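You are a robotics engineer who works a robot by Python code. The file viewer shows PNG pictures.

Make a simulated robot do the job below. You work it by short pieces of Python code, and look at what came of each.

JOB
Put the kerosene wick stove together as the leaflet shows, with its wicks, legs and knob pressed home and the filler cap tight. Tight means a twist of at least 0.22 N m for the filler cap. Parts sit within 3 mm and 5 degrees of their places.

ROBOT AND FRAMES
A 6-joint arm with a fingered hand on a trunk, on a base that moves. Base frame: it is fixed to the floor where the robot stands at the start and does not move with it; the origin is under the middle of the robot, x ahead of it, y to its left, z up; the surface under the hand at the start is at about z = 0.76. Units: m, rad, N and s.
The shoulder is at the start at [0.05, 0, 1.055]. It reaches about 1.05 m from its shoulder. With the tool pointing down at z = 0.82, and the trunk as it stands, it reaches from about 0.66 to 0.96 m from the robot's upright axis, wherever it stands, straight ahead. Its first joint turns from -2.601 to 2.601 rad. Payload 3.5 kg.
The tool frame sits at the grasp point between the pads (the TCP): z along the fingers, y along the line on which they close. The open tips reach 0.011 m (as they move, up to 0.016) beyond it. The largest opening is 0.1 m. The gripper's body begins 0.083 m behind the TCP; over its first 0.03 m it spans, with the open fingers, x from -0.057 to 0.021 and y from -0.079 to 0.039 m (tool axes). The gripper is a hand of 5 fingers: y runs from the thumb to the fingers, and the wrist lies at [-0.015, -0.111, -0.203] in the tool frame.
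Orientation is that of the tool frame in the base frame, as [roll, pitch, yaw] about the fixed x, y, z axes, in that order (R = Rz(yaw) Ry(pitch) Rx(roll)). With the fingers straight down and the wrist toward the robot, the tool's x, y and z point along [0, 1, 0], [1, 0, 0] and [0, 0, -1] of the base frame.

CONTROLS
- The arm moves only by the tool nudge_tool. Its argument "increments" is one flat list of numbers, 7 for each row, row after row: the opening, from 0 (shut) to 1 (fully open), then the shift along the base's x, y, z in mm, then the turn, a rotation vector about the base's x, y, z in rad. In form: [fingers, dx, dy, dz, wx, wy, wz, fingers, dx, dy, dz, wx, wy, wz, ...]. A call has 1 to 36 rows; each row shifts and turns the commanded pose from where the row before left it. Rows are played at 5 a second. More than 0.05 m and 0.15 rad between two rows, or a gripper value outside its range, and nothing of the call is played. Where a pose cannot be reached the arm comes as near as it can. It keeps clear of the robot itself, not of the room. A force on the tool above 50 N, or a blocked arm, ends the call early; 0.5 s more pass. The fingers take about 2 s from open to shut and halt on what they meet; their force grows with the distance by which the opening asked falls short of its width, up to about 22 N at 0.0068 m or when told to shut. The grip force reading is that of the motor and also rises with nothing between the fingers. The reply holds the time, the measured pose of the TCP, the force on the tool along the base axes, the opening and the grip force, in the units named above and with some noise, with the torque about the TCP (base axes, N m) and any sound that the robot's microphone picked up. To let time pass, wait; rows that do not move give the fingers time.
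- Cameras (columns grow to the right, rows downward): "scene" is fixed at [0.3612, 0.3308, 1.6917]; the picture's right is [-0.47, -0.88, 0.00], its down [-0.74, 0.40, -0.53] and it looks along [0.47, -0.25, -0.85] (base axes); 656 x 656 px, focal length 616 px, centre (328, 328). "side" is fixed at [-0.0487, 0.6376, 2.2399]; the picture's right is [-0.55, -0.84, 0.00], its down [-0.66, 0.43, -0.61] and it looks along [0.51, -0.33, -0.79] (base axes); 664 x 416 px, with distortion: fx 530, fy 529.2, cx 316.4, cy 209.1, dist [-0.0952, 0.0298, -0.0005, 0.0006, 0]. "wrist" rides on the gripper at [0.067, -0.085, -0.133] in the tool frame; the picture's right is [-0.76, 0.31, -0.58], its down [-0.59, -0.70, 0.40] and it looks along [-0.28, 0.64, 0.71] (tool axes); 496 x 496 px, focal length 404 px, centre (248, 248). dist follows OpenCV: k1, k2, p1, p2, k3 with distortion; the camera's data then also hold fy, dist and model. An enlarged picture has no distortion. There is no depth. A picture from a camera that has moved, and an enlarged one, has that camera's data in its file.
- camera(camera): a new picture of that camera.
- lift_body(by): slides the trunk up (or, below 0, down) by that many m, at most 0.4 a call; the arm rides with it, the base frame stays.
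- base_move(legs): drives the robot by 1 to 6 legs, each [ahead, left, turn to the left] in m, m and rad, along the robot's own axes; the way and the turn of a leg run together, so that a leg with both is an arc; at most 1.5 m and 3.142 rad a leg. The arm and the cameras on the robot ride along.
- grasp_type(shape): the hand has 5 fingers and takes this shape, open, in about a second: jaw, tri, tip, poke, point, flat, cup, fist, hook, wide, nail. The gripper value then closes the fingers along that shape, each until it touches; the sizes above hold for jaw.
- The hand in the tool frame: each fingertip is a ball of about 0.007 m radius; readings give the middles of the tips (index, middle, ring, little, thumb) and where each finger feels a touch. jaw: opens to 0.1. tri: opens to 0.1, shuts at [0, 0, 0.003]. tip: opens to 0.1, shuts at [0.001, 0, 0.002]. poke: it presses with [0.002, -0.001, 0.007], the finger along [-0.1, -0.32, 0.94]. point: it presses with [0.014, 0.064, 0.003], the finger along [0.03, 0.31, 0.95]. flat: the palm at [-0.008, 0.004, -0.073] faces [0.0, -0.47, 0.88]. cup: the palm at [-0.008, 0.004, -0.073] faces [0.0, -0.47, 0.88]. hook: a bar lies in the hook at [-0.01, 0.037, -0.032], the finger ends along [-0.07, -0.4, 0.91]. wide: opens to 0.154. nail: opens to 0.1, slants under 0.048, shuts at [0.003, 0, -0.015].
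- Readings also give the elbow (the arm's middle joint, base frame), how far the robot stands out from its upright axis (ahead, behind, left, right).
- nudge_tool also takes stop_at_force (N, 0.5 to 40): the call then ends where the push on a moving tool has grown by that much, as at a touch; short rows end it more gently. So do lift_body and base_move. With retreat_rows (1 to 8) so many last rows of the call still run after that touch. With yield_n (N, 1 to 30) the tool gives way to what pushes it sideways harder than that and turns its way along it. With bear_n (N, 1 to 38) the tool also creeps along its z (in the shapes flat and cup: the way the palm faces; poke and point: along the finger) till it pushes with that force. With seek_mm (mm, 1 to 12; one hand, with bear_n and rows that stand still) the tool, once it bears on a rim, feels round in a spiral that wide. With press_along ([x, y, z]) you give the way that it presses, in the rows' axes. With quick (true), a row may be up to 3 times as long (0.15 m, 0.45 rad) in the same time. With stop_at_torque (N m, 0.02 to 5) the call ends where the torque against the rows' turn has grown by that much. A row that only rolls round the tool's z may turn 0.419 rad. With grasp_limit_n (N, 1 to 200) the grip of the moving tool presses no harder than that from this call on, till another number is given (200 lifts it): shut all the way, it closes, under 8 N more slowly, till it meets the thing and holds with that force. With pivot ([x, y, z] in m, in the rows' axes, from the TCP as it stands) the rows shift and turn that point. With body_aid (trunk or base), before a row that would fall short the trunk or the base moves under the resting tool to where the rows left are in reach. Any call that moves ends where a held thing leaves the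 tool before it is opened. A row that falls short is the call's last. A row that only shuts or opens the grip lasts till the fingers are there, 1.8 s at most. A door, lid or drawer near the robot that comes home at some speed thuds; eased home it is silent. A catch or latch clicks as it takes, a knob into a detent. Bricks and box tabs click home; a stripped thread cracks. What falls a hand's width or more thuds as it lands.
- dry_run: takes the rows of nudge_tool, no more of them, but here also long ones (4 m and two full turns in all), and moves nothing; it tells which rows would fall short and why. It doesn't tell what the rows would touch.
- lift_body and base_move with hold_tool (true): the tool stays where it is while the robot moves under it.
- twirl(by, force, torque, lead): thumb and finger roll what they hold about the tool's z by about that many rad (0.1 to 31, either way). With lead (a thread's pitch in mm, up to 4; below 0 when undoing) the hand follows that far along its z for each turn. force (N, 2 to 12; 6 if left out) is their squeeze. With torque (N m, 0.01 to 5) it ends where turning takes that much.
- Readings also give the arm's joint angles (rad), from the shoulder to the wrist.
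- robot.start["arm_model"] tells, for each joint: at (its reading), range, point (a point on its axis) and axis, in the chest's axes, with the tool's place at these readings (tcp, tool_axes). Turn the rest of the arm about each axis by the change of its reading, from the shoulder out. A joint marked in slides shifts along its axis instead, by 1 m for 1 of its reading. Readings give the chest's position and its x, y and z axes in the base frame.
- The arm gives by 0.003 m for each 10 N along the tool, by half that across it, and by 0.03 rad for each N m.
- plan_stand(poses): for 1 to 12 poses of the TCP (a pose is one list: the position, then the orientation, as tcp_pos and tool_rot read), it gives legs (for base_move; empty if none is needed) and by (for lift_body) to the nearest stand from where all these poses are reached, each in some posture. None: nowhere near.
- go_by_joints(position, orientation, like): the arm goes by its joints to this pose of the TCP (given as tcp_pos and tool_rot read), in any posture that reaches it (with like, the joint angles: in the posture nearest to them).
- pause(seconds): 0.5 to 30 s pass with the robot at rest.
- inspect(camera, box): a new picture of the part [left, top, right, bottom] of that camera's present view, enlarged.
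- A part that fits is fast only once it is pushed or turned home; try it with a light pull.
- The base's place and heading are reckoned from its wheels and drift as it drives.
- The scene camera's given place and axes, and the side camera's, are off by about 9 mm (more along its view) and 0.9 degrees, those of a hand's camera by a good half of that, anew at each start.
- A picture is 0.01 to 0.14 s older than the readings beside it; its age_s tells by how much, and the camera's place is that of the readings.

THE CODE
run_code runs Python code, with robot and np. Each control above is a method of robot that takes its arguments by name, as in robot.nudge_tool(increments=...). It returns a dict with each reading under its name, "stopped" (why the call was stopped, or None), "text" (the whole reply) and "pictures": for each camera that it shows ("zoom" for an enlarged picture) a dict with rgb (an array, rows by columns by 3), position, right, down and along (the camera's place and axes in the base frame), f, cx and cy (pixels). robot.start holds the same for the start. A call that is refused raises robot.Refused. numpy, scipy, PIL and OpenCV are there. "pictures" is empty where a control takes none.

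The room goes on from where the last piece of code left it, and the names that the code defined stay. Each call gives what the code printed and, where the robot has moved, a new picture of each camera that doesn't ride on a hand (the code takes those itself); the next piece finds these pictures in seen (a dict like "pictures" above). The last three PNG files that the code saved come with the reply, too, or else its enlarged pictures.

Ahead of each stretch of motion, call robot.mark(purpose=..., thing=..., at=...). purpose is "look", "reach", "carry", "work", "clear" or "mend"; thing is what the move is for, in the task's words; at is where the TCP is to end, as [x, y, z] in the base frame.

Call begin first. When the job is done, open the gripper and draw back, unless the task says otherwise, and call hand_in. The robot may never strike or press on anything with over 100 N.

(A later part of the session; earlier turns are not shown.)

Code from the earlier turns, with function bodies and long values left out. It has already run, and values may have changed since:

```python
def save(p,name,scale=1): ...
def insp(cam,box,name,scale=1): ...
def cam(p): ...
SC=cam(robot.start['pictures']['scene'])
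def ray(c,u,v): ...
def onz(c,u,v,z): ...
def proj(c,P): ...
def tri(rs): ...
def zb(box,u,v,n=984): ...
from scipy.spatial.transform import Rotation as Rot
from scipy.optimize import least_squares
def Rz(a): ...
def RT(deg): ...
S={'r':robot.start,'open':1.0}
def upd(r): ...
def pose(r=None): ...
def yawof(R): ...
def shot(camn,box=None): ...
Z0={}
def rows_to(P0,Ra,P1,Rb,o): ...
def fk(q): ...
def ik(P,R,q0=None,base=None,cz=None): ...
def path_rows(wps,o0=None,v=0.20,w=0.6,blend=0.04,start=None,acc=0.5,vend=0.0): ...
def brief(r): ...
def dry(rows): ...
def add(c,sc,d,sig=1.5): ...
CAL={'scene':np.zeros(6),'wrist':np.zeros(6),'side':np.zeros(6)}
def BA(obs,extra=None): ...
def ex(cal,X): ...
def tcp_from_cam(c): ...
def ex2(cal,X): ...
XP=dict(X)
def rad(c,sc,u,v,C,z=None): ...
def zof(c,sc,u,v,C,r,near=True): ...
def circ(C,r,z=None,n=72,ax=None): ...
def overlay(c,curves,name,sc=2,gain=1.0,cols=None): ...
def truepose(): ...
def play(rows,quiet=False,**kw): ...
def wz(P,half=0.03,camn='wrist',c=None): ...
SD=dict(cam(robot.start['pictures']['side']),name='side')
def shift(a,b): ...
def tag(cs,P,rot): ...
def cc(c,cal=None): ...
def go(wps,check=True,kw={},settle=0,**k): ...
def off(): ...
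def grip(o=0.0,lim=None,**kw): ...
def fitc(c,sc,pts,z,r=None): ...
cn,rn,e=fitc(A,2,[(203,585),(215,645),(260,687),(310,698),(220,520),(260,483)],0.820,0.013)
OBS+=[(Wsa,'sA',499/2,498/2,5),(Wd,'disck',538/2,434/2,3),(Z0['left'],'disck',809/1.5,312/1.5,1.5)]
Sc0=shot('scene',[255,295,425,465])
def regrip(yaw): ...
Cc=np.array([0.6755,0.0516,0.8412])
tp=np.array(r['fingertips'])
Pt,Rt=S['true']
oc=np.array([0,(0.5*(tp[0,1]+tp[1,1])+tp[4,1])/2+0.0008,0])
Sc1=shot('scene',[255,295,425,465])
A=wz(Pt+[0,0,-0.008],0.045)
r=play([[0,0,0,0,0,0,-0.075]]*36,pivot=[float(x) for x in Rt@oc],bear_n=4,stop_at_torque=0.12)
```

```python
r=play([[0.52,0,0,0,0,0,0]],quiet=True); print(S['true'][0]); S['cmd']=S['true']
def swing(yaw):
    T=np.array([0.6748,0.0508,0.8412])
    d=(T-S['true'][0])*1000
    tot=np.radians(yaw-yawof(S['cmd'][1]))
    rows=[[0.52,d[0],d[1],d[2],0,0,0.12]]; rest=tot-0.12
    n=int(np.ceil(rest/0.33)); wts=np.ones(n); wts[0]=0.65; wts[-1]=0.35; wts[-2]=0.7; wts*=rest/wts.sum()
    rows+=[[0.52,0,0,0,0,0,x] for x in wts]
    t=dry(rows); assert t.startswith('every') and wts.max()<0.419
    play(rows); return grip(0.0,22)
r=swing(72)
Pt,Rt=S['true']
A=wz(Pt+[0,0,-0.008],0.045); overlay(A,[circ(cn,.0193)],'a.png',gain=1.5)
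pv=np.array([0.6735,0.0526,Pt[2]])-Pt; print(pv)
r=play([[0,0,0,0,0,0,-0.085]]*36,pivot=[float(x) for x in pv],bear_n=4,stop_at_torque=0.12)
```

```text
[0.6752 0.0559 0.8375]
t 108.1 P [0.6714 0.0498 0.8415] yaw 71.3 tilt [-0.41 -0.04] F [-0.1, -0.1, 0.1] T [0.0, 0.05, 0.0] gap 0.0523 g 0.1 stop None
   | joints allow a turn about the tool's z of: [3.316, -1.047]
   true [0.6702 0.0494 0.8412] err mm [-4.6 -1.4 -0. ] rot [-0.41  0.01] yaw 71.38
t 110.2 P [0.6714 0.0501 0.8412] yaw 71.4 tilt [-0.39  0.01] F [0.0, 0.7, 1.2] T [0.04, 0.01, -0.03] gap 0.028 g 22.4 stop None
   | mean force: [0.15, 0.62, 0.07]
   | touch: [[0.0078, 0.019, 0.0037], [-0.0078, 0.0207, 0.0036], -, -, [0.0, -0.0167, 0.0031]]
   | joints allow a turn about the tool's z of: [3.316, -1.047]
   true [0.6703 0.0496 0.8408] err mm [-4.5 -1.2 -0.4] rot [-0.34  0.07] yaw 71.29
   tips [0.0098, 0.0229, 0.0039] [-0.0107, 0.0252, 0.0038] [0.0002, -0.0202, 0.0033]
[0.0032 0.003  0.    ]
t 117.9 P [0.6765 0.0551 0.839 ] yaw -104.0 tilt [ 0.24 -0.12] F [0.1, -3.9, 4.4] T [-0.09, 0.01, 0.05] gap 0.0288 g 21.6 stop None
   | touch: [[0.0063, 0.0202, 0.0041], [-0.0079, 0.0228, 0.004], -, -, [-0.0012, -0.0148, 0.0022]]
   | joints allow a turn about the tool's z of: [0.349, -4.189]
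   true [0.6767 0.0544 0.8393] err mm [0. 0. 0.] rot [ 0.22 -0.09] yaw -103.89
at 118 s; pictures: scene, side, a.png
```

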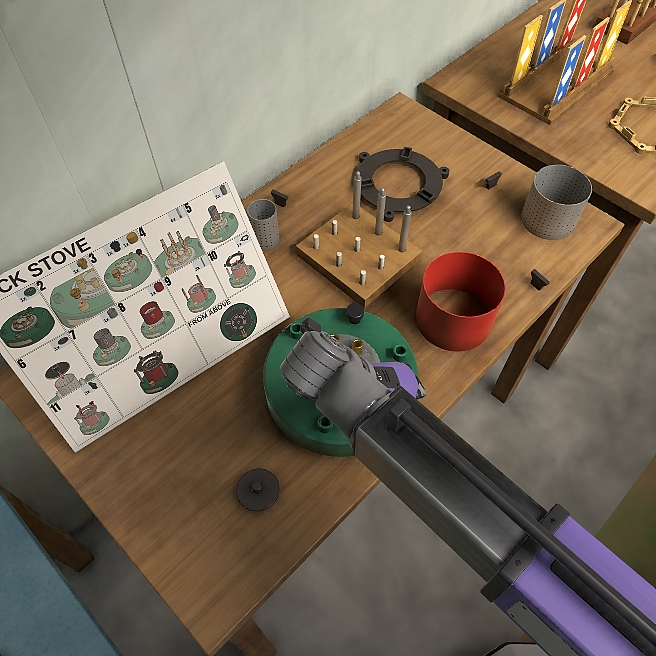

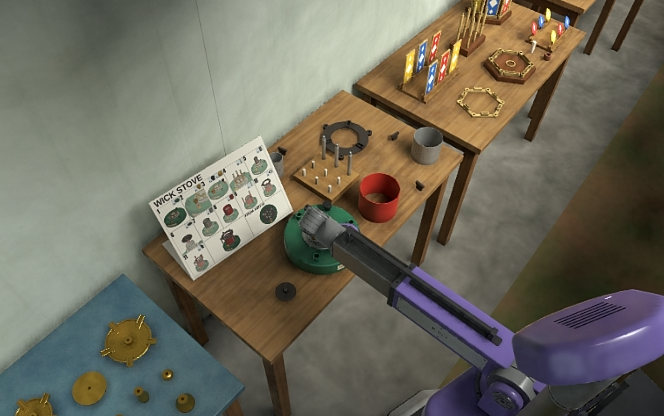

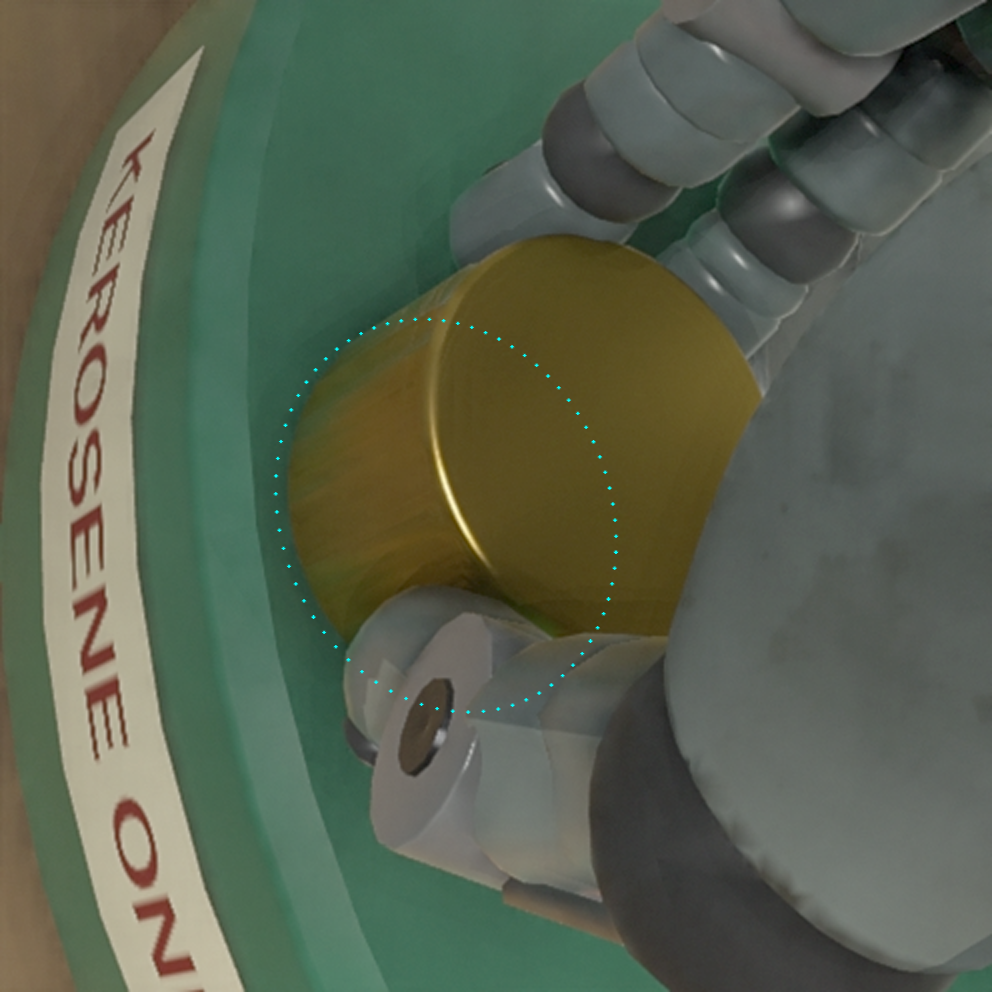

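```python
r=play([[0.52,0,0,0,0,0,0]],quiet=True); print(S['true'][0]); S['cmd']=S['true']
r=swing(72)
Pt,Rt=S['true']
A=wz(Pt+[0,0,-0.008],0.045); overlay(A,[circ(cn,.0193)],'a.png',gain=1.5)
pv=np.array([0.6735,0.0522,Pt[2]])-Pt; print(pv)
r=play([[0,0,0,0,0,0,-0.085]]*36,pivot=[float(x) for x in pv],bear_n=4,stop_at_torque=0.12)
```

```text
[0.6771 0.0542 0.8389]
t 122.6 P [0.6747 0.0537 0.8394] yaw 71.9 tilt [-0.41 -0.05] F [0.2, 0.1, 0.0] T [-0.03, -0.02, 0.02] gap 0.0528 g 0.0 stop None
   | joints allow a turn about the tool's z of: [3.316, -1.047]
   true [0.6741 0.0525 0.8394] err mm [-0.7  1.7 -1.8] rot [-0.43 -0.12] yaw 71.91
t 124.5 P [0.6748 0.054  0.8394] yaw 71.9 tilt [-0.38  0.06] F [2.4, 0.3, 0.2] T [0.0, -0.03, -0.01] gap 0.0283 g 15.6 stop None
   | mean force: [0.55, 0.29, 0.06]
   | touch: [[0.0063, 0.0166, 0.0041], [-0.0069, 0.0164, 0.0039], -, -, [0.0002, -0.0188, 0.0025]]
   | joints allow a turn about the tool's z of: [3.316, -1.047]
   true [0.6741 0.0528 0.8395] err mm [-0.7  2.  -1.7] rot [-0.35 -0.01] yaw 71.85
   tips [0.0089, 0.0206, 0.0037] [-0.0089, 0.0202, 0.004] [0.0007, -0.0236, 0.0031]
[-0.0006 -0.0006  0.    ]
t 132.2 P [0.6718 0.0511 0.8374] yaw -103.3 tilt [0.57 0.04] F [-4.0, -0.5, 4.4] T [-0.01, 0.01, 0.07] gap 0.0259 g 21.3 stop None
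   | touch: [[0.0075, 0.0174, 0.004], [-0.0057, 0.0161, 0.0039], -, -, [0.0011, -0.0195, 0.0028]]
   | joints allow a turn about the tool's z of: [0.349, -4.189]
   true [0.6715 0.0513 0.8378] err mm [0. 0. 0.] rot [ 0.38 -0.02] yaw -103.32
at 132 s; pictures: scene, side, a.png
```

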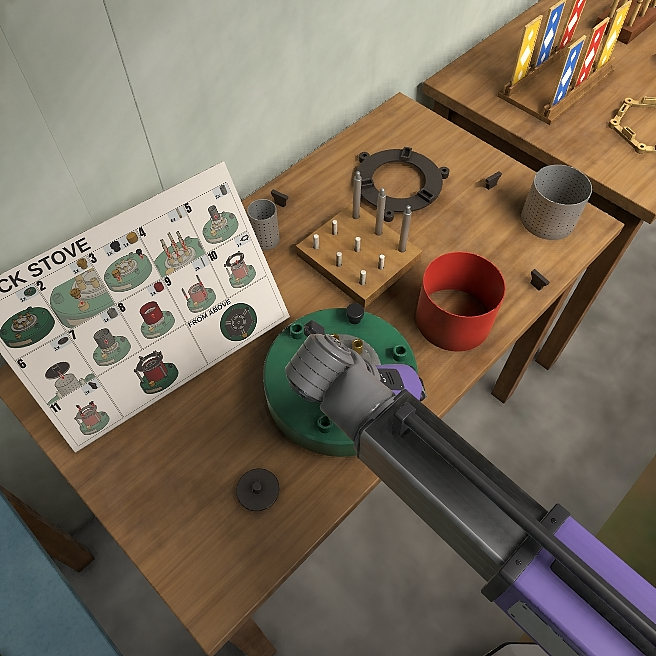

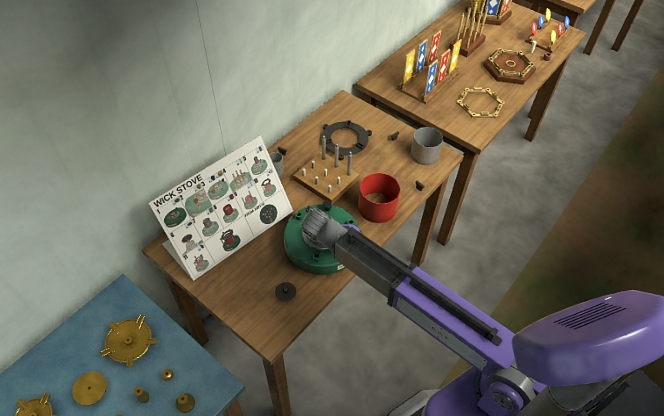

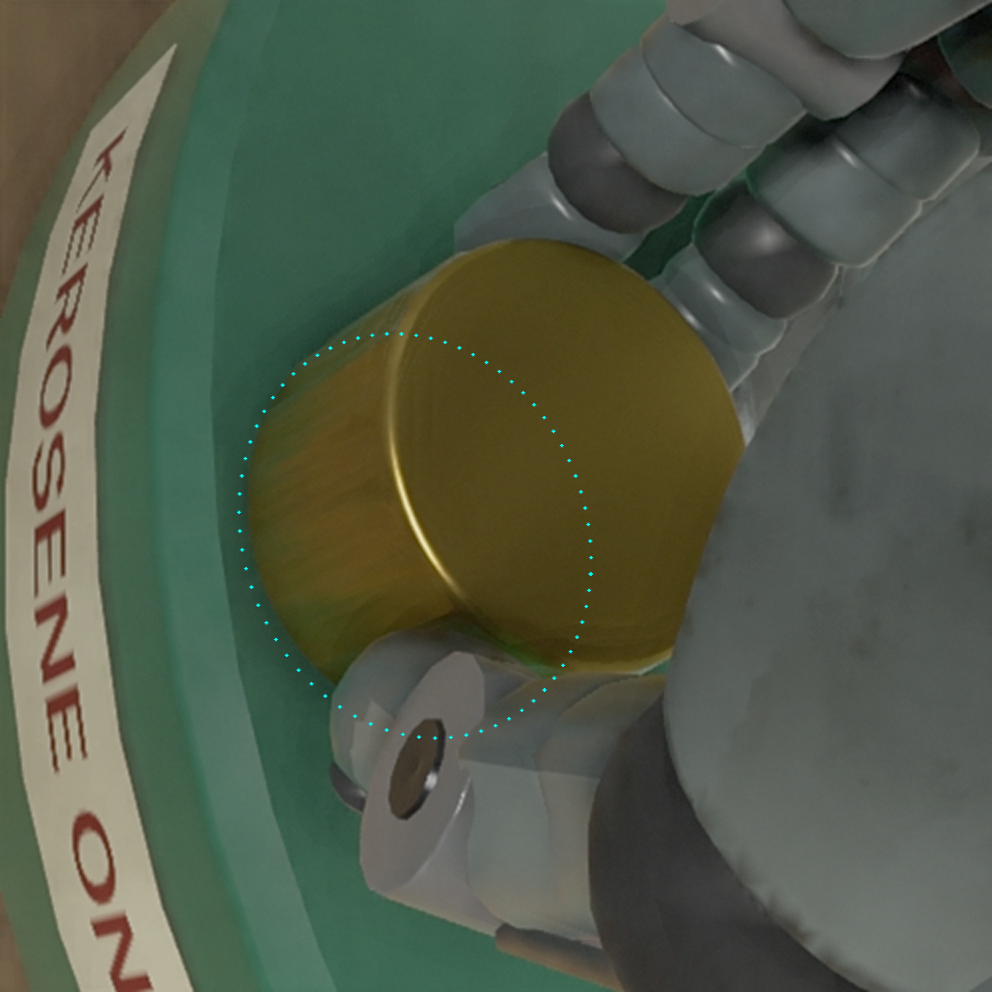

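```python
r=play([[0.52,0,0,0,0,0,0]],quiet=True); print(S['true'][0]); S['cmd']=S['true']
r=swing(50)
Pt,Rt=S['true']
A=wz(Pt+[0,0,-0.008],0.045); overlay(A,[circ(cn,.0193)],'a.png',gain=1.5)
pv=np.array([0.6738,0.0520,Pt[2]])-Pt; print(pv)
r=play([[0,0,0,0,0,0,-0.07]]*36,pivot=[float(x) for x in pv],bear_n=4,stop_at_torque=0.14)
```

```text
[0.6715 0.0518 0.8388]
t 136.9 P [0.6766 0.05   0.8391] yaw 50.3 tilt [-0.19 -0.29] F [-0.5, 0.3, 2.5] T [0.03, -0.09, -0.01] gap 0.054 g 0.0 stop None
   | touch: [-, [-0.0127, 0.0352, 0.0121], -, -, -]
   | joints allow a turn about the tool's z of: [2.967, -1.396]
   true [0.6763 0.0505 0.8394] err mm [ 1.5 -0.3 -1.8] rot [-0.18 -0.2 ] yaw 50.18
t 138.9 P [0.6764 0.0522 0.8384] yaw 49.9 tilt [-0.06 -0.02] F [2.7, 1.4, 0.0] T [-0.01, 0.0, -0.04] gap 0.0256 g 21.8 stop None
   | mean force: [1.26, 1.01, 0.57]
   | touch: [[0.0096, 0.0171, 0.0036], [-0.007, 0.0143, 0.0033], -, -, [0.0003, -0.0197, 0.0029]]
   | joints allow a turn about the tool's z of: [2.967, -1.396]
   true [0.6764 0.0519 0.838 ] err mm [ 1.6  1.1 -3.2] rot [-0.08 -0.03] yaw 49.85
   tips [0.0102, 0.0213, 0.0039] [-0.0089, 0.0172, 0.0037] [0.0005, -0.0244, 0.0032]
[-0.0026  0.0001  0.    ]
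t 141.7 P [0.6761 0.0491 0.8376] yaw 17.7 tilt [-0.08  0.25] F [0.4, 0.8, -0.2] T [0.01, 0.02, 0.14] gap 0.0244 g 21.8 stop stopped in row 9: the torque grew by the amount asked; the commanded pose is now the measured one
   | touch: [[0.0085, 0.0166, 0.0037], [-0.0077, 0.0131, 0.0037], -, -, [-0.0003, -0.0201, 0.0021]]
   | joints allow a turn about the tool's z of: [2.443, -1.92]
   | stopped in row 9: the torque grew by the amount asked; the commanded pose is now the measured one
   true [0.6764 0.0472 0.8383] err mm [0. 0. 0.] rot [0.04 0.1 ] yaw 17.72
at 142 s; pictures: scene, side, a.png
```

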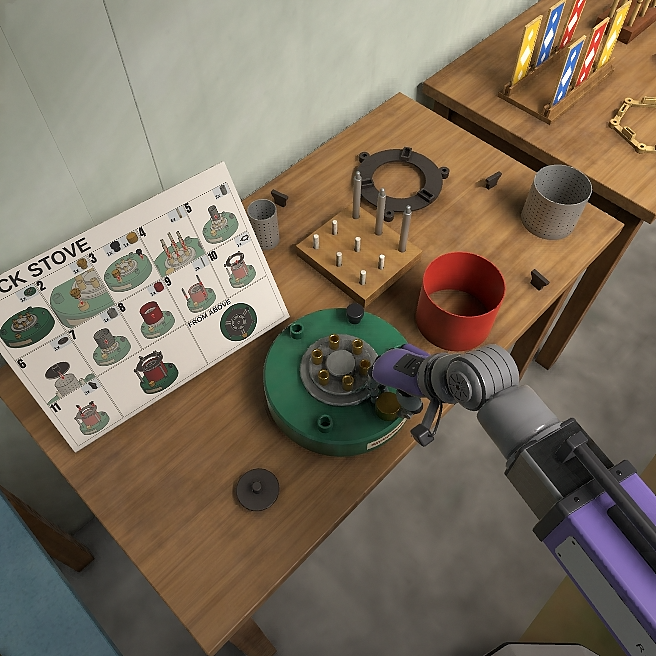

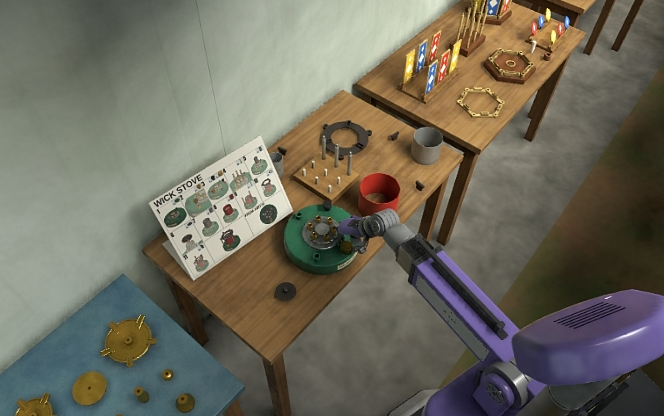

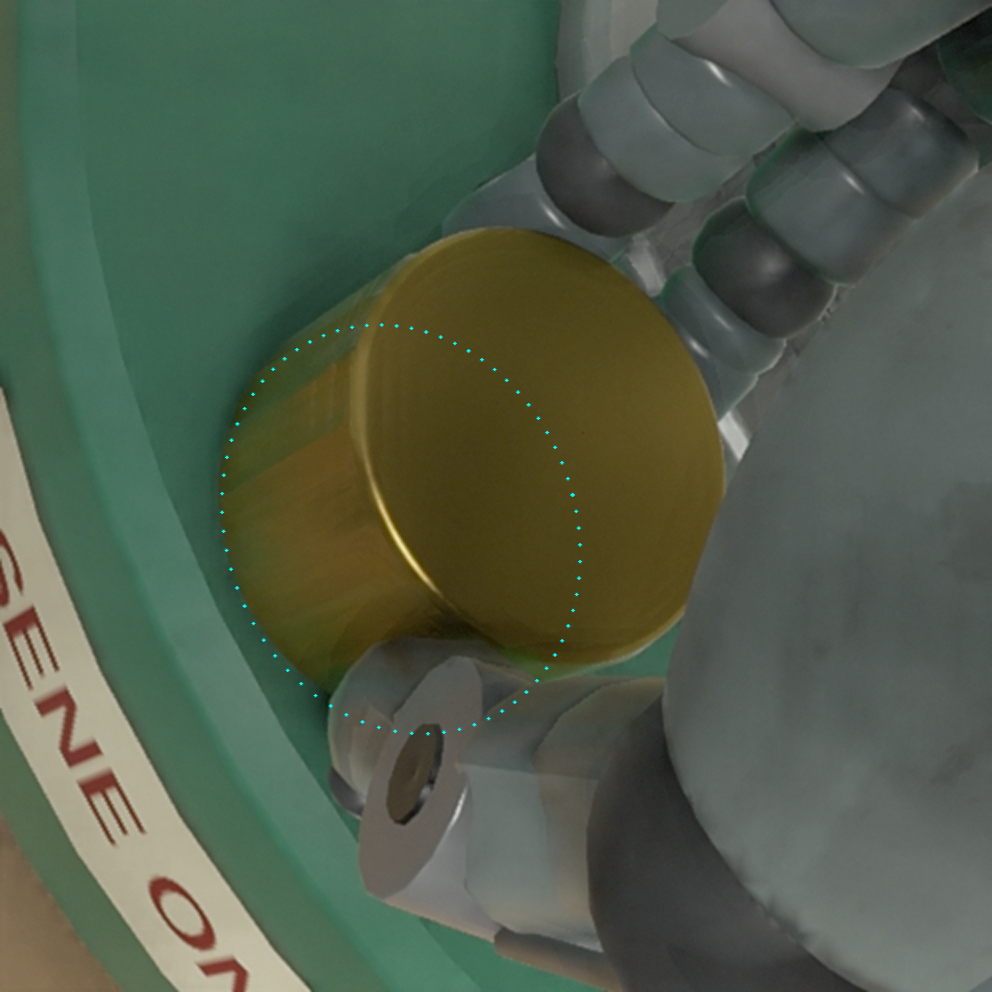

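```python
Pt,Rt=S['true']
pv=np.array([0.6745,0.0505,Pt[2]])-Pt; pv=Rt@np.array([0.0012,-0.0018,0]); print(pv)
r=play([[0,0,0,0,0,0,-0.025]]*30,pivot=[float(x) for x in pv],stop_at_torque=0.17)
```

```text
[-0.0021  0.0006  0.    ]
t 149.1 P [0.6748 0.0475 0.8377] yaw -8.8 tilt [-0.1   0.11] F [-2.5, -1.5, 0.7] T [0.01, 0.01, 0.29] gap 0.0234 g 21.9 stop stopped in row 20: the torque grew by the amount asked; the commanded pose is now the measured one
   | touch: [[0.0079, 0.0161, 0.0041], [-0.006, 0.0126, 0.0041], -, -, [0.0006, -0.0198, 0.0028]]
   | joints allow a turn about the tool's z of: [1.92, -2.443]
   | stopped in row 20: the torque grew by the amount asked; the commanded pose is now the measured one
   true [0.6743 0.0461 0.8379] err mm [0. 0. 0.] rot [-0.1   0.26] yaw -8.85
at 149 s; pictures: scene, side
```

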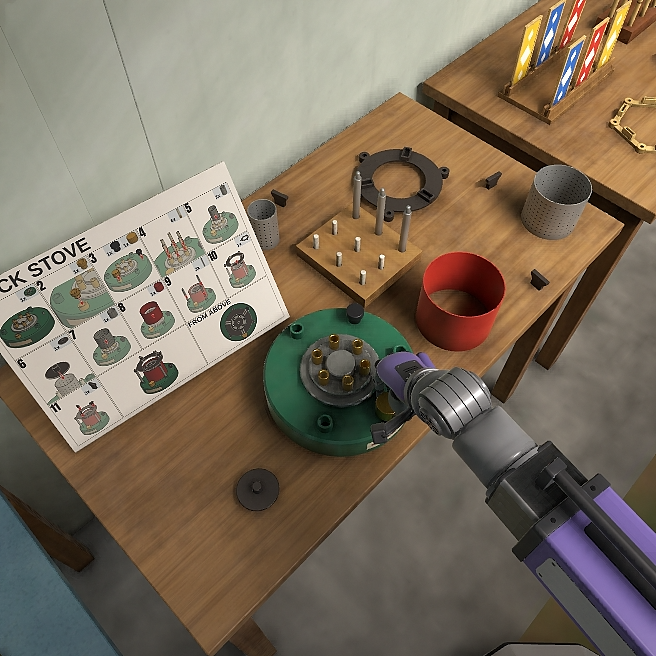

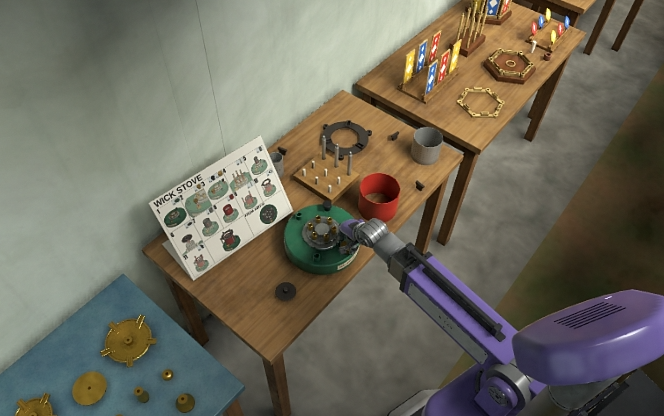

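```python
r=upd(robot.pause(seconds=0.5)); print(r['wrist_torque'],r['ft_force'])
cal,X,s,sd,names=BA(OBS,ex2); print(cal,np.sum(s.fun**2),len(s.fun))
print([(o[1],np.round(s.fun[2*i:2*i+2],1).tolist()) for i,o in enumerate(OBS) if np.abs(s.fun[2*i:2*i+2]).max()>1.5])
for n in names: print(n,X[n],((X[n]-XP[n])*1000).round(1) if n in XP else '')
CAL.update(cal); XP.update(X)
Z0['outer']=shot('scene',[500,145,610,255]); Z0['s2']=shot('scene',[440,125,550,235])
save(Z0['red'],'a.png',1.5); save(Z0['outer'],'b.png',1.5); save(Z0['s3'],'c.png',1.5)
```

```text
[-0.01, -0.01, 0.22] [-1.7, -2.4, 1.5]
{'scene': array([ 0.0014, -0.0022,  0.003 ,  0.0043,  0.0069,  0.0149]), 'wrist': array([ 0.0037,  0.0029,  0.004 , -0.0053,  0.0013,  0.0007])} 21.10929851032185 168
[]
T0 [0.8059 0.0719 0.8578] [ 0.2  0.  -0.3]
T1 [0.7797 0.0439 0.8578] [ 0.2 -0.  -0.3]
T2 [0.7424 0.0529 0.8578] [ 0.1 -0.  -0.3]
T3 [0.7317 0.0897 0.8578] [ 0.1 -0.  -0.3]
T4 [0.7579 0.1176 0.8578] [ 0.1  0.  -0.3]
T5 [0.795  0.1088 0.8578] [ 0.1  0.  -0.3]
cap [0.6846 0.4376 0.7818] [-0.1 -0.  -0.1]
disck [0.6759 0.2783 0.7838] 
fil [0.6745 0.0514 0.828 ] [ 0.  0. -0.]
inner [1.1222 0.0462 0.8437] [-0.1  0.2 -0.1]
ins [0.5881 0.336  0.7804] [-0.1  0.   0.3]
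ins2 [0.6126 0.2535 0.782 ] [ 0.   0.  -0.1]
knob [0.7846 0.3867 0.7848] [-0.   0.1 -0.2]
l0 [ 0.9538 -0.1602  0.899 ] [ 0.1  0.2 -0.2]
l1 [ 1.0109 -0.1435  0.899 ] [ 0.1  0.2 -0.2]
l2 [ 1.0688 -0.1269  0.899 ] [ 0.1  0.2 -0.2]
lugF [ 1.2225 -0.2402  0.7703] [-0.2  0.4 -0.1]
lugN [ 1.0552 -0.1962  0.7703] [-0.1  0.3 -0.1]
pinb [0.839  0.0131 0.8237] 
sA [0.6962 0.1491 0.8377] [ 0.2 -0.1 -0.4]
sB [ 0.7453 -0.0163  0.8377] [ 0.2 -0.1 -0.4]
sC [0.864  0.1089 0.8377] [ 0.2  0.1 -0.4]
w00 [ 0.9227 -0.0545  0.8165] [-0.   0.2 -0.1]
w01 [ 0.9365 -0.1024  0.8165] [-0.   0.2 -0.1]
w10 [ 0.9802 -0.0379  0.8165] [-0.1  0.2 -0.1]
w11 [ 0.9939 -0.0858  0.8165] [-0.1  0.2 -0.1]
w20 [ 1.0378 -0.0212  0.8166] [-0.1  0.3 -0.1]
w21 [ 1.0515 -0.0693  0.8165] [-0.1  0.3 -0.1]
at 150 s; pictures: scene, side, a.png, b.png, c.png
```

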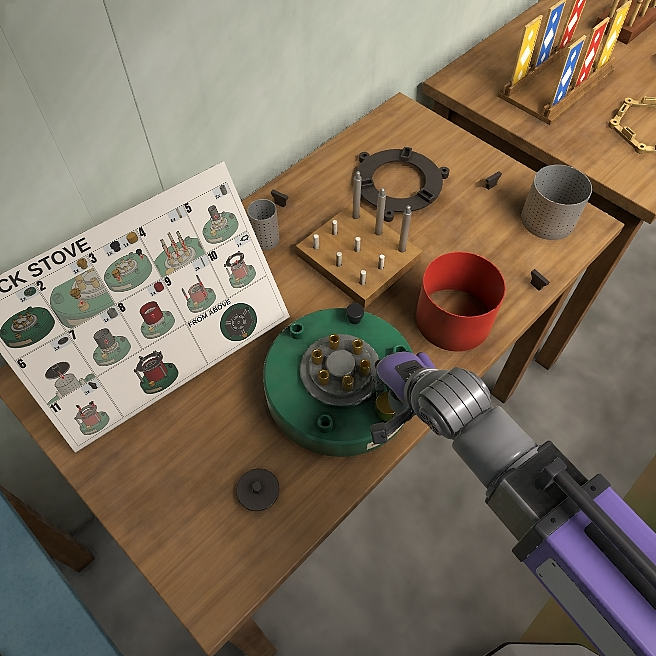

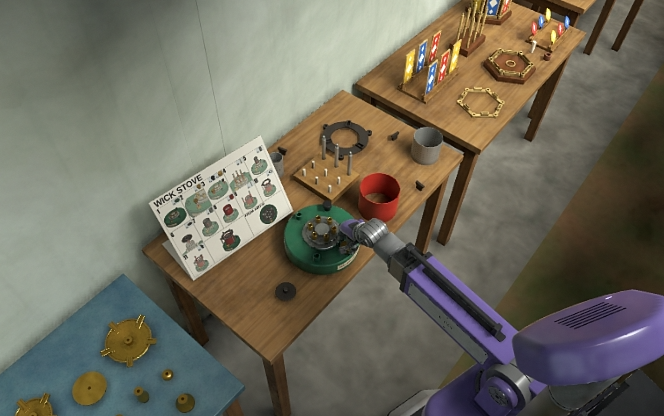

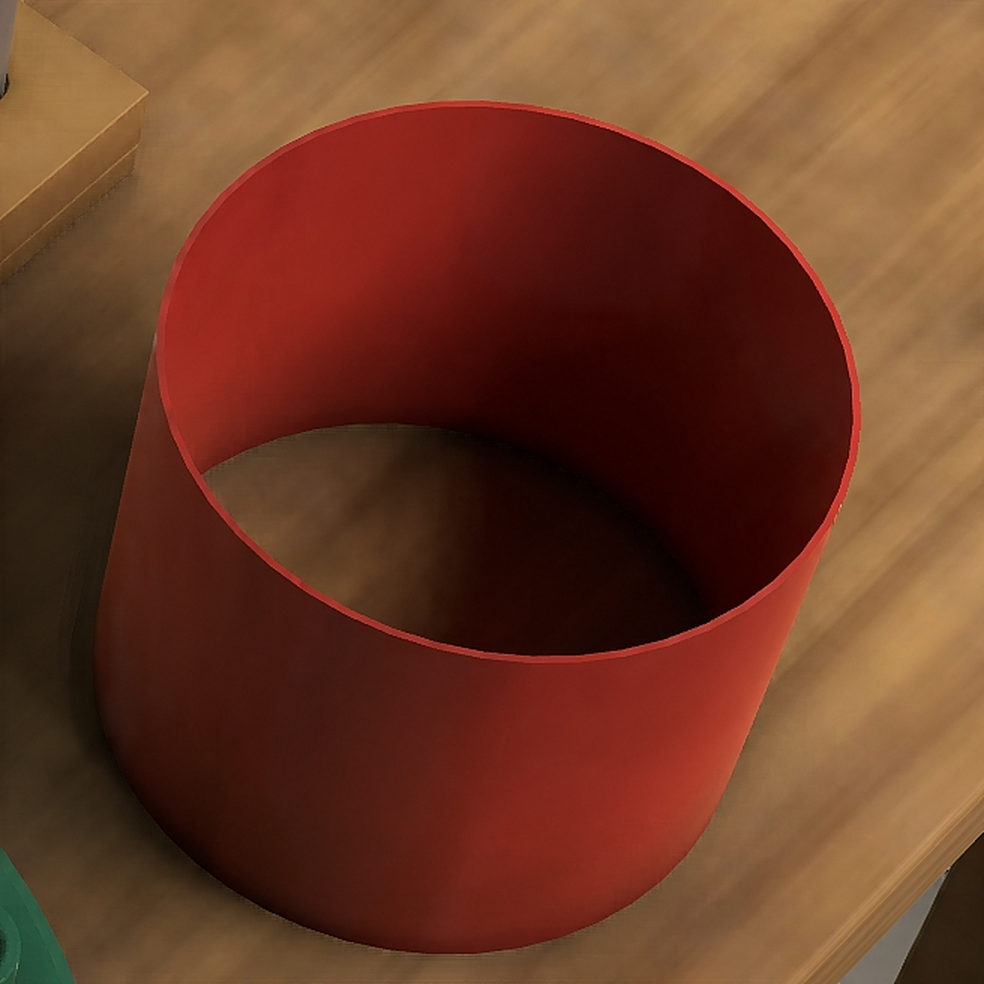

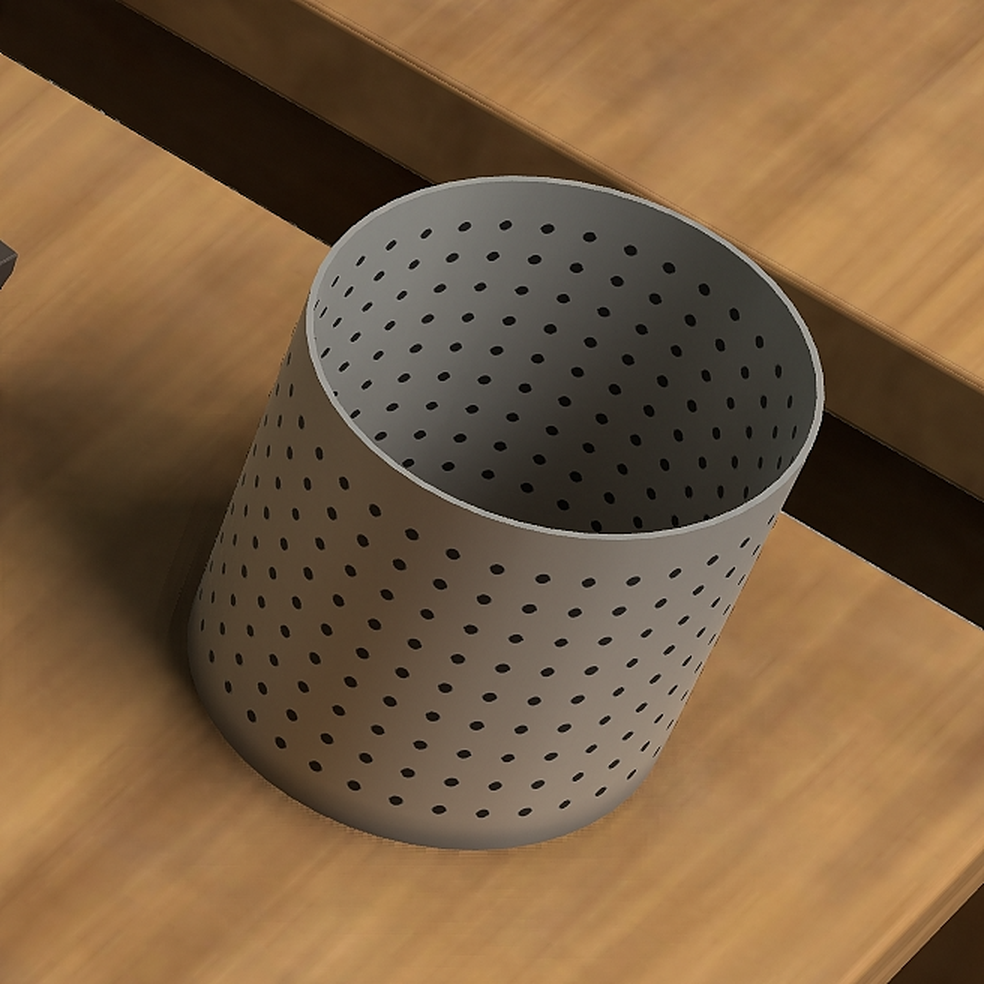

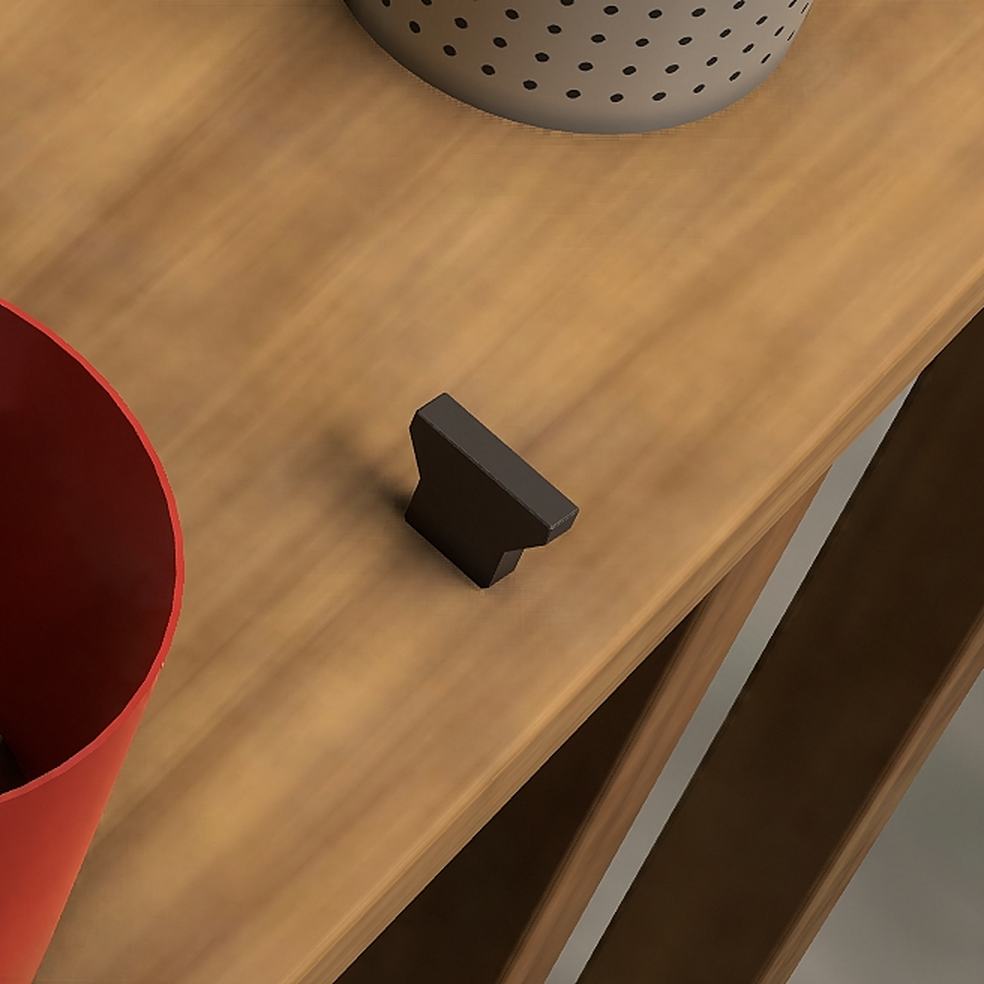

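```python
Pt,Rt=S['true']
robot.mark(purpose='work',thing='filler cap',at=[float(x) for x in Pt])
pv=Rt@np.array([0.004,-0.002,0])
r=play([[0,0,0,0,0,0,-0.025]]*10,pivot=[float(x) for x in pv],stop_at_torque=0.16)
r=upd(robot.pause(seconds=0.5)); print(r['wrist_torque'],r['ft_force'],r['text'][-300:])
def fitcyl(c,sc,top,bot,z0=0.76):
    k=cc(c)
    def f(x):
        a=np.array([onz(k,u/sc,v/sc,x[3]) for u,v in top]);b=np.array([onz(k,u/sc,v/sc,z0) for u,v in bot])
        return np.linalg.norm(np.r_[a,b][:,:2]-x[:2],axis=1)-x[2]
    p=np.mean([onz(k,u/sc,v/sc,z0+.08) for u,v in top],0)
    s=least_squares(f,[p[0],p[1],.05,z0+.08],x_scale=1e-3);return s.x,np.abs(s.fun).max()
print('red',fitcyl(Z0['red'],1.5,[(157,340),(470,100),(861,410),(545,663),(300,588),(700,163),(800,560),(220,195)],[(455,954),(95,690),(200,870),(650,892),(300,925)]))
print('outer',fitcyl(Z0['outer'],1.5,[(306,315),(520,176),(825,390),(620,540),(400,470),(740,240)],[(485,850),(188,650),(300,805),(600,822)]))
print('inner',fitcyl(Z0['inner'],1.5,[(201,408),(335,305),(461,395),(325,496)],[(355,763),(488,670),(440,737)]))
```

```text
t 153.0 P [0.6728 0.0479 0.8375] yaw -22.7 tilt [-0.14  0.41] F [-3.1, -3.3, 1.9] T [0.03, -0.03, 0.37] gap 0.0227 g 21.9 stop None
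   | touch: [[0.0069, 0.0155, 0.0039], [-0.0059, 0.0132, 0.0044], -, -, [-0.0003, -0.0201, 0.0024]]
   | joints allow a turn about the tool's z of: [1.745, -2.793]
   true [0.6733 0.0471 0.8374] err mm [0. 0. 0.] rot [-0.04  0.42] yaw -22.61
[-0.03, 0.0, 0.32] [-2.6, -2.9, 1.6] 75, -1.012, 0.656]
elbow: [0.4662, 0.0589, 1.0445]
trunk travel left (down, up): [-0.55, 0.16]
robot x, y, heading: [-0.0021, -0.0012, 0.002]
stands out: [0.722, 0.31, 0.31, 0.31]
chest position: [-0.0004, -0.0004, 1.0541]
chest axes: [[1.0, 0.0, -0.0003], [0.0, 1.0, -0.0006], [0.0003, 0.0006, 1.0]]
red (array([ 0.7874, -0.1658,  0.0676,  0.8683]), np.float64(0.0006431479702482257))
outer (array([ 0.8904, -0.4716,  0.0536,  0.8573]), np.float64(0.001270396500306678))
inner (array([1.1218, 0.0464, 0.0268, 0.8444]), np.float64(0.00048081294961650756))
at 154 s; pictures: scene, side
```

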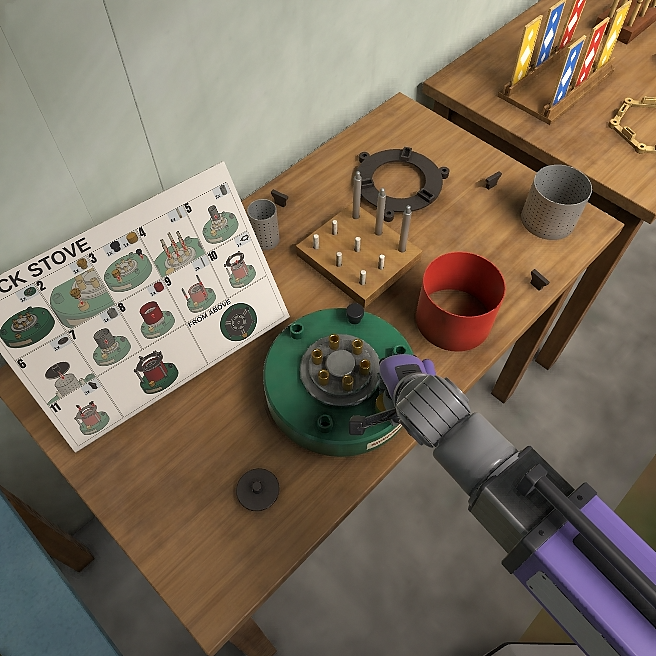

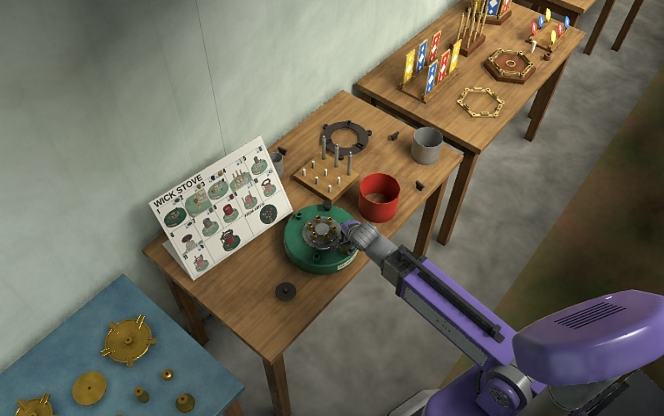

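```python
def RTt(yaw,tilt=0): return RT(yaw)@Rot.from_rotvec([0,-np.radians(tilt),0]).as_matrix()
WR=np.array([-0.015,-0.111,-0.203])
def ext(P,R,b,cz=1.054):
    w=np.array(P)+R@WR; return np.linalg.norm(w-np.array([b[0]+0.0493,b[1],cz]))
e0=ext(S['true'][0],S['true'][1],(0,0))-S['r']['joint angles'][3]; print(e0)
TCn=np.mean([XP['T%d'%i] for i in range(6)],0)
RED=np.array([0.7874,-0.1658,0.868]);OUT=np.array([0.8904,-0.4716,0.857]);INN=np.array([1.1218,0.0464,0.8444])
for b in [(0.2,-0.3),(0.23,-0.34),(0.25,-0.38),(0.22,-0.40),(0.27,-0.44)]:
    print('stand',b)
    def rep(n,P,z,yaws,tilt=0):
        az=np.degrees(np.arctan2(P[1]-b[1],P[0]-b[0]-.05))
        print('  %-6s az %4.0f'%(n,az),' '.join('%d:%.3f'%(y,ext([P[0],P[1],z],RTt(y,tilt),b)-e0) for y in yaws))
    rep('w21',XP['w21'],.81,[16],12);rep('w00',XP['w00'],.81,[16],12);rep('T2',XP['T2'],.88,[16,0,-15],12);rep('T3',XP['T3'],.88,[16,0],12)
    rep('inner',INN,.84,[25]);rep('ctr',TCn,.92,[0,25,45]);rep('outer',OUT,.85,[-10,20,40]);rep('red',RED,.86,[-30,0,20,60]);rep('sB',XP['sB'],.94,[-30,0,35,70]);rep('sA',XP['sA'],.94,[0,35,70]);rep('l2',XP['l2'],.88,[16,-74,106])
print(tri([ray(cc(dict(SC,name='scene')),224.5,162),ray(cc(SD),*( (lambda u,v:(u,v))(261.5,135.5)))]))
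```

```text
0.4810081812503216
stand (0.2, -0.3)
  w21    az   16 16:0.245
  w00    az   20 16:0.129
  T2     az   36 16:0.035 0:0.059 -15:0.086
  T3     az   39 16:0.053 0:0.078
  inner  az   22 25:0.348
  ctr    az   36 0:0.072 25:0.056 45:0.061
  outer  az  -15 -10:0.074 20:0.105 40:0.139
  red    az   14 -30:-0.012 0:-0.037 20:-0.034 60:0.016
  sB     az   30 -30:0.037 0:-0.003 35:-0.010 70:0.030
  sA     az   45 0:0.075 35:0.048 70:0.069
  l2     az   12 16:0.248 -74:0.342 106:0.387
stand (0.23, -0.34)
  w21    az   19 16:0.230
  w00    az   24 16:0.120
  T2     az   40 16:0.042 0:0.068 -15:0.096
  T3     az   44 16:0.063 0:0.090
  inner  az   25 25:0.335
  ctr    az   41 0:0.078 25:0.058 45:0.060
  outer  az  -12 -10:0.034 20:0.063 40:0.096
  red    az   19 -30:-0.022 0:-0.053 20:-0.054 60:-0.010
  sB     az   35 -30:0.042 0:-0.002 35:-0.016 70:0.018
  sA     az   50 0:0.090 35:0.058 70:0.073
  l2     az   15 16:0.227 -74:0.328 106:0.361
stand (0.25, -0.38)
  w21    az   22 16:0.228
  w00    az   28 16:0.123
  T2     az   44 16:0.060 0:0.087 -15:0.116
  T3     az   47 16:0.084 0:0.112
  inner  az   27 25:0.334
  ctr    az   45 0:0.095 25:0.072 45:0.071
  outer  az   -9 -10:0.006 20:0.031 40:0.063
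  red    az   24 -30:-0.019 0:-0.054 20:-0.060 60:-0.022
  sB     az   39 -30:0.058 0:0.011 35:-0.009 70:0.020
  sA     az   53 0:0.114 35:0.078 70:0.088
  l2     az   18 16:0.218 -74:0.327 106:0.348
stand (0.22, -0.4)
  w21    az   23 16:0.264
  w00    az   28 16:0.159
  T2     az   44 16:0.094 0:0.121 -15:0.150
  T3     az   47 16:0.117 0:0.145
  inner  az   28 25:0.370
  ctr    az   44 0:0.129 25:0.107 45:0.106
  outer  az   -7 -10:0.033 20:0.055 40:0.086
  red    az   24 -30:0.017 0:-0.019 20:-0.024 60:0.012
  sB     az   39 -30:0.092 0:0.045 35:0.027 70:0.055
  sA     az   52 0:0.146 35:0.111 70:0.122
  l2     az   19 16:0.253 -74:0.362 106:0.381
stand (0.27, -0.44)
  w21    az   27 16:0.239
  w00    az   33 16:0.141
  T2     az   49 16:0.098 0:0.127 -15:0.156
  T3     az   52 16:0.124 0:0.153
  inner  az   31 25:0.345
  ctr    az   49 0:0.131 25:0.104 45:0.099
  outer  az   -3 -10:-0.021 20:-0.002 40:0.028
  red    az   30 -30:0.002 0:-0.040 20:-0.050 60:-0.022
  sB     az   45 -30:0.093 0:0.043 35:0.016 70:0.037
  sA     az   57 0:0.158 35:0.117 70:0.121
  l2     az   23 16:0.220 -74:0.337 106:0.341
(array([1.0908, 0.1093, 1.0137]), [np.float64(0.0006611888118814098), np.float64(0.0006611888118814843)])
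at 154 s; pictures: none, as the robot has not moved
```

```python
P0=S['true'][0]
robot.mark(purpose='clear',thing='filler cap',at=[float(P0[0]),float(P0[1]),0.90])
r=play([[0.47,0,0,0,0,0,0]],quiet=True); S['cmd']=S['true']; P0=S['cmd'][0]
w=XP['w00']
robot.mark(purpose='reach',thing='first wick',at=[float(w[0]),float(w[1]),0.815])
r=go([(P0+[0,0,0.075],-20,0.5),((0.80,0.0,0.935),RTt(0,5),0.8),((w[0]-0.01,w[1],0.915),RTt(16,12),1.0)],v=0.2)
r=upd(robot.grasp_type(shape='tip')); S['open']=1.0; print(r['fingertips'])
Wb0=shot('wrist')
r=upd(robot.base_move(legs=[[0.26,-0.355,0.0]],hold_tool=True)); print(r['text'])
S['true']=truepose(); S['cmd']=S['true']; print(S['true'][0],yawof(S['true'][1]))
overlay(S['w'],[XP[k] for k in ('w00','w01','w10','w11','w20','w21','l0','l1','l2','inner','sC','T0','T1','T5')],'a.png')
```

```text
t 158.9 P [ 0.9141 -0.0541  0.9128] yaw 14.7 tilt [-11.17  -3.25] F [-0.6, 0.4, 0.0] T [0.04, 0.02, -0.01] gap 0.0991 g 0.1 stop None
   | joints allow a turn about the tool's z of: [1.571, -0.698]
   true [ 0.9137 -0.0554  0.9142] err mm [ 1.  -0.9 -0.8] rot [-11.16  -3.17] yaw 14.66
[[-0.0002, 0.0553, -0.0016], [-0.009, -0.0102, -0.0282], [-0.0238, -0.0165, -0.0393], [-0.0332, -0.0158, -0.048], [-0.0002, -0.0583, 0.0031]]
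clock: 169.0
tcp_pos: [0.9198, -0.0466, 0.9147]
tool_rot: [3.136, 0.203, 1.824]
ft_force: [0.1, 0.2, -0.1]
wrist_torque: [0.0, -0.02, 0.01]
finger_gap: 0.0998
grasp_force: 0.0
shape: tip
fingertips: [[-0.0002, 0.0553, -0.0016], [-0.0095, -0.0109, -0.0316], [-0.0238, -0.0165, -0.0393], [-0.0332, -0.0158, -0.048], [-0.0002, -0.0583, 0.0031]]
joint angles: [-0.548, 1.679, 0.0, 0.094, -0.375, -1.105, 0.295]
elbow: [0.7215, -0.102, 1.1029]
trunk travel left (down, up): [-0.55, 0.16]
robot x, y, heading: [0.2664, -0.3479, 0.003]
stands out: [0.718, 0.332, 0.389, 0.31]
chest position: [0.266, -0.3464, 1.0556]
chest axes: [[1.0, 0.0004, -0.0006], [-0.0004, 1.0, -0.0014], [0.0006, 0.0014, 1.0]]
[ 0.9195 -0.0463  0.9159] 14.64418592511226
at 169 s; pictures: scene, side, a.png
```

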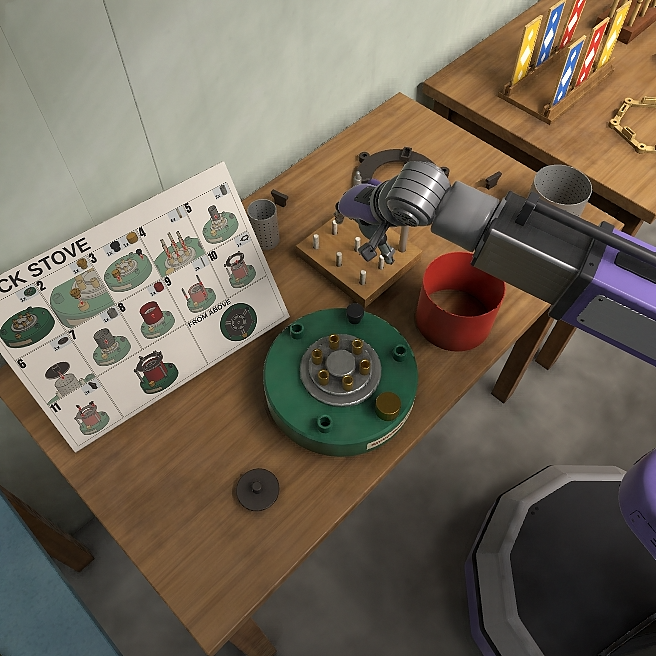

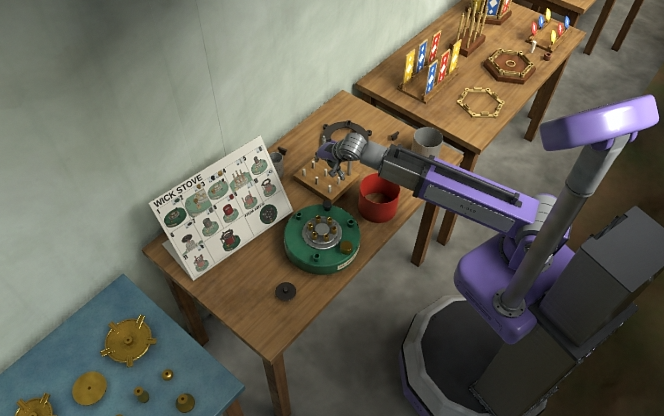

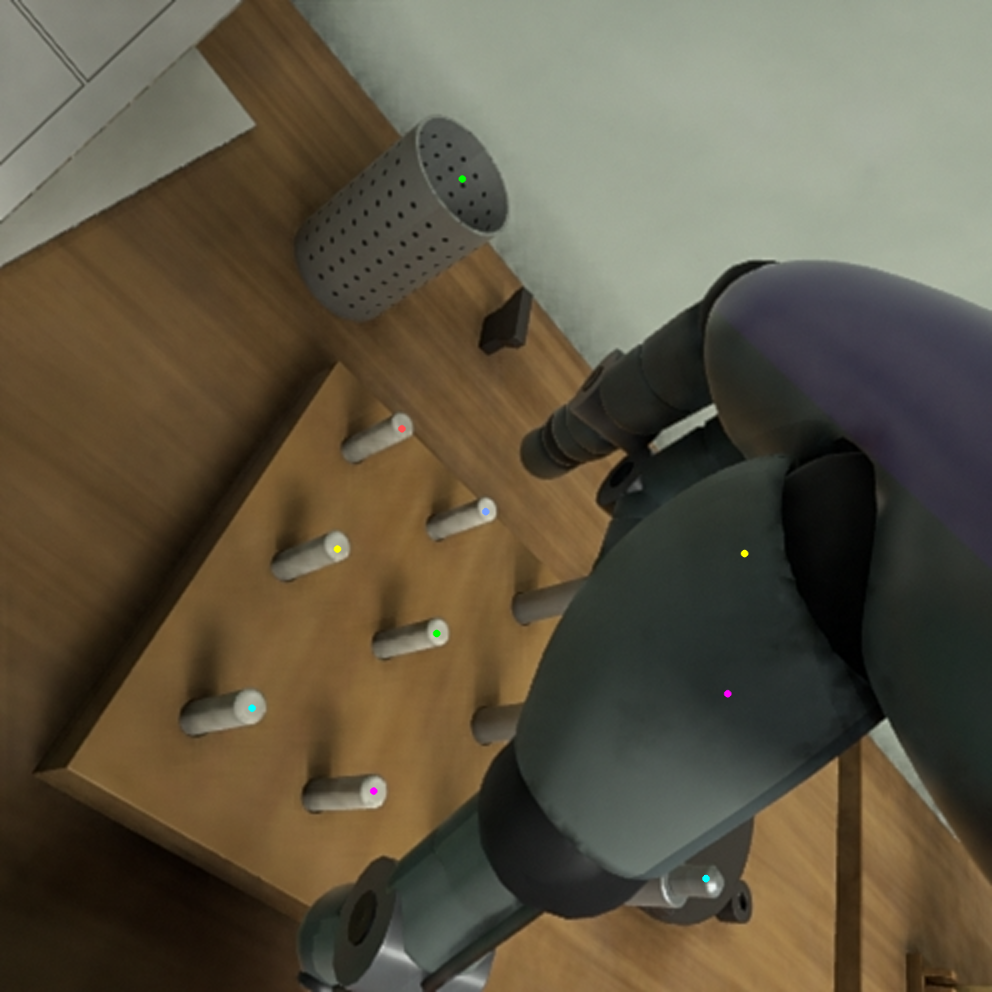

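```python
RW=RTt(16,12); pp=np.array([0.0003,-0.0004,0.003])
w=XP['w00']; T=w+[0,0,-0.006]-RW@pp
robot.mark(purpose='reach',thing='first wick',at=[float(x) for x in T])
r=go([(T+[0,0,0.06],RW,0.4),(T+[0,0,0.021],RW,0.26)],v=0.10,settle=2)
print(r['fingertips'])
A=wz(w,0.03); overlay(A,[circ(w,.0047),circ(w,.0047,z=.781)],'a.png',gain=1.2)
```

```text
t 171.7 P [ 0.9234 -0.0545  0.8324] yaw 15.8 tilt [-11.57  -3.3 ] F [-0.1, 0.0, -0.1] T [0.0, 0.0, 0.0] gap 0.0248 g 0.1 stop None
   | mean force: [-0.07, -0.07, 0.11]
   | joints allow a turn about the tool's z of: [1.92, -2.443]
   true [ 0.923  -0.0546  0.8323] err mm [-0.  -0.6 -2.2] rot [-11.61  -3.24] yaw 15.91
[[0.0003, 0.0195, 0.0051], [-0.0095, -0.0109, -0.0316], [-0.0239, -0.0163, -0.0414], [-0.0332, -0.0158, -0.048], [0.0002, -0.0212, 0.0029]]
at 172 s; pictures: scene, side, a.png
```

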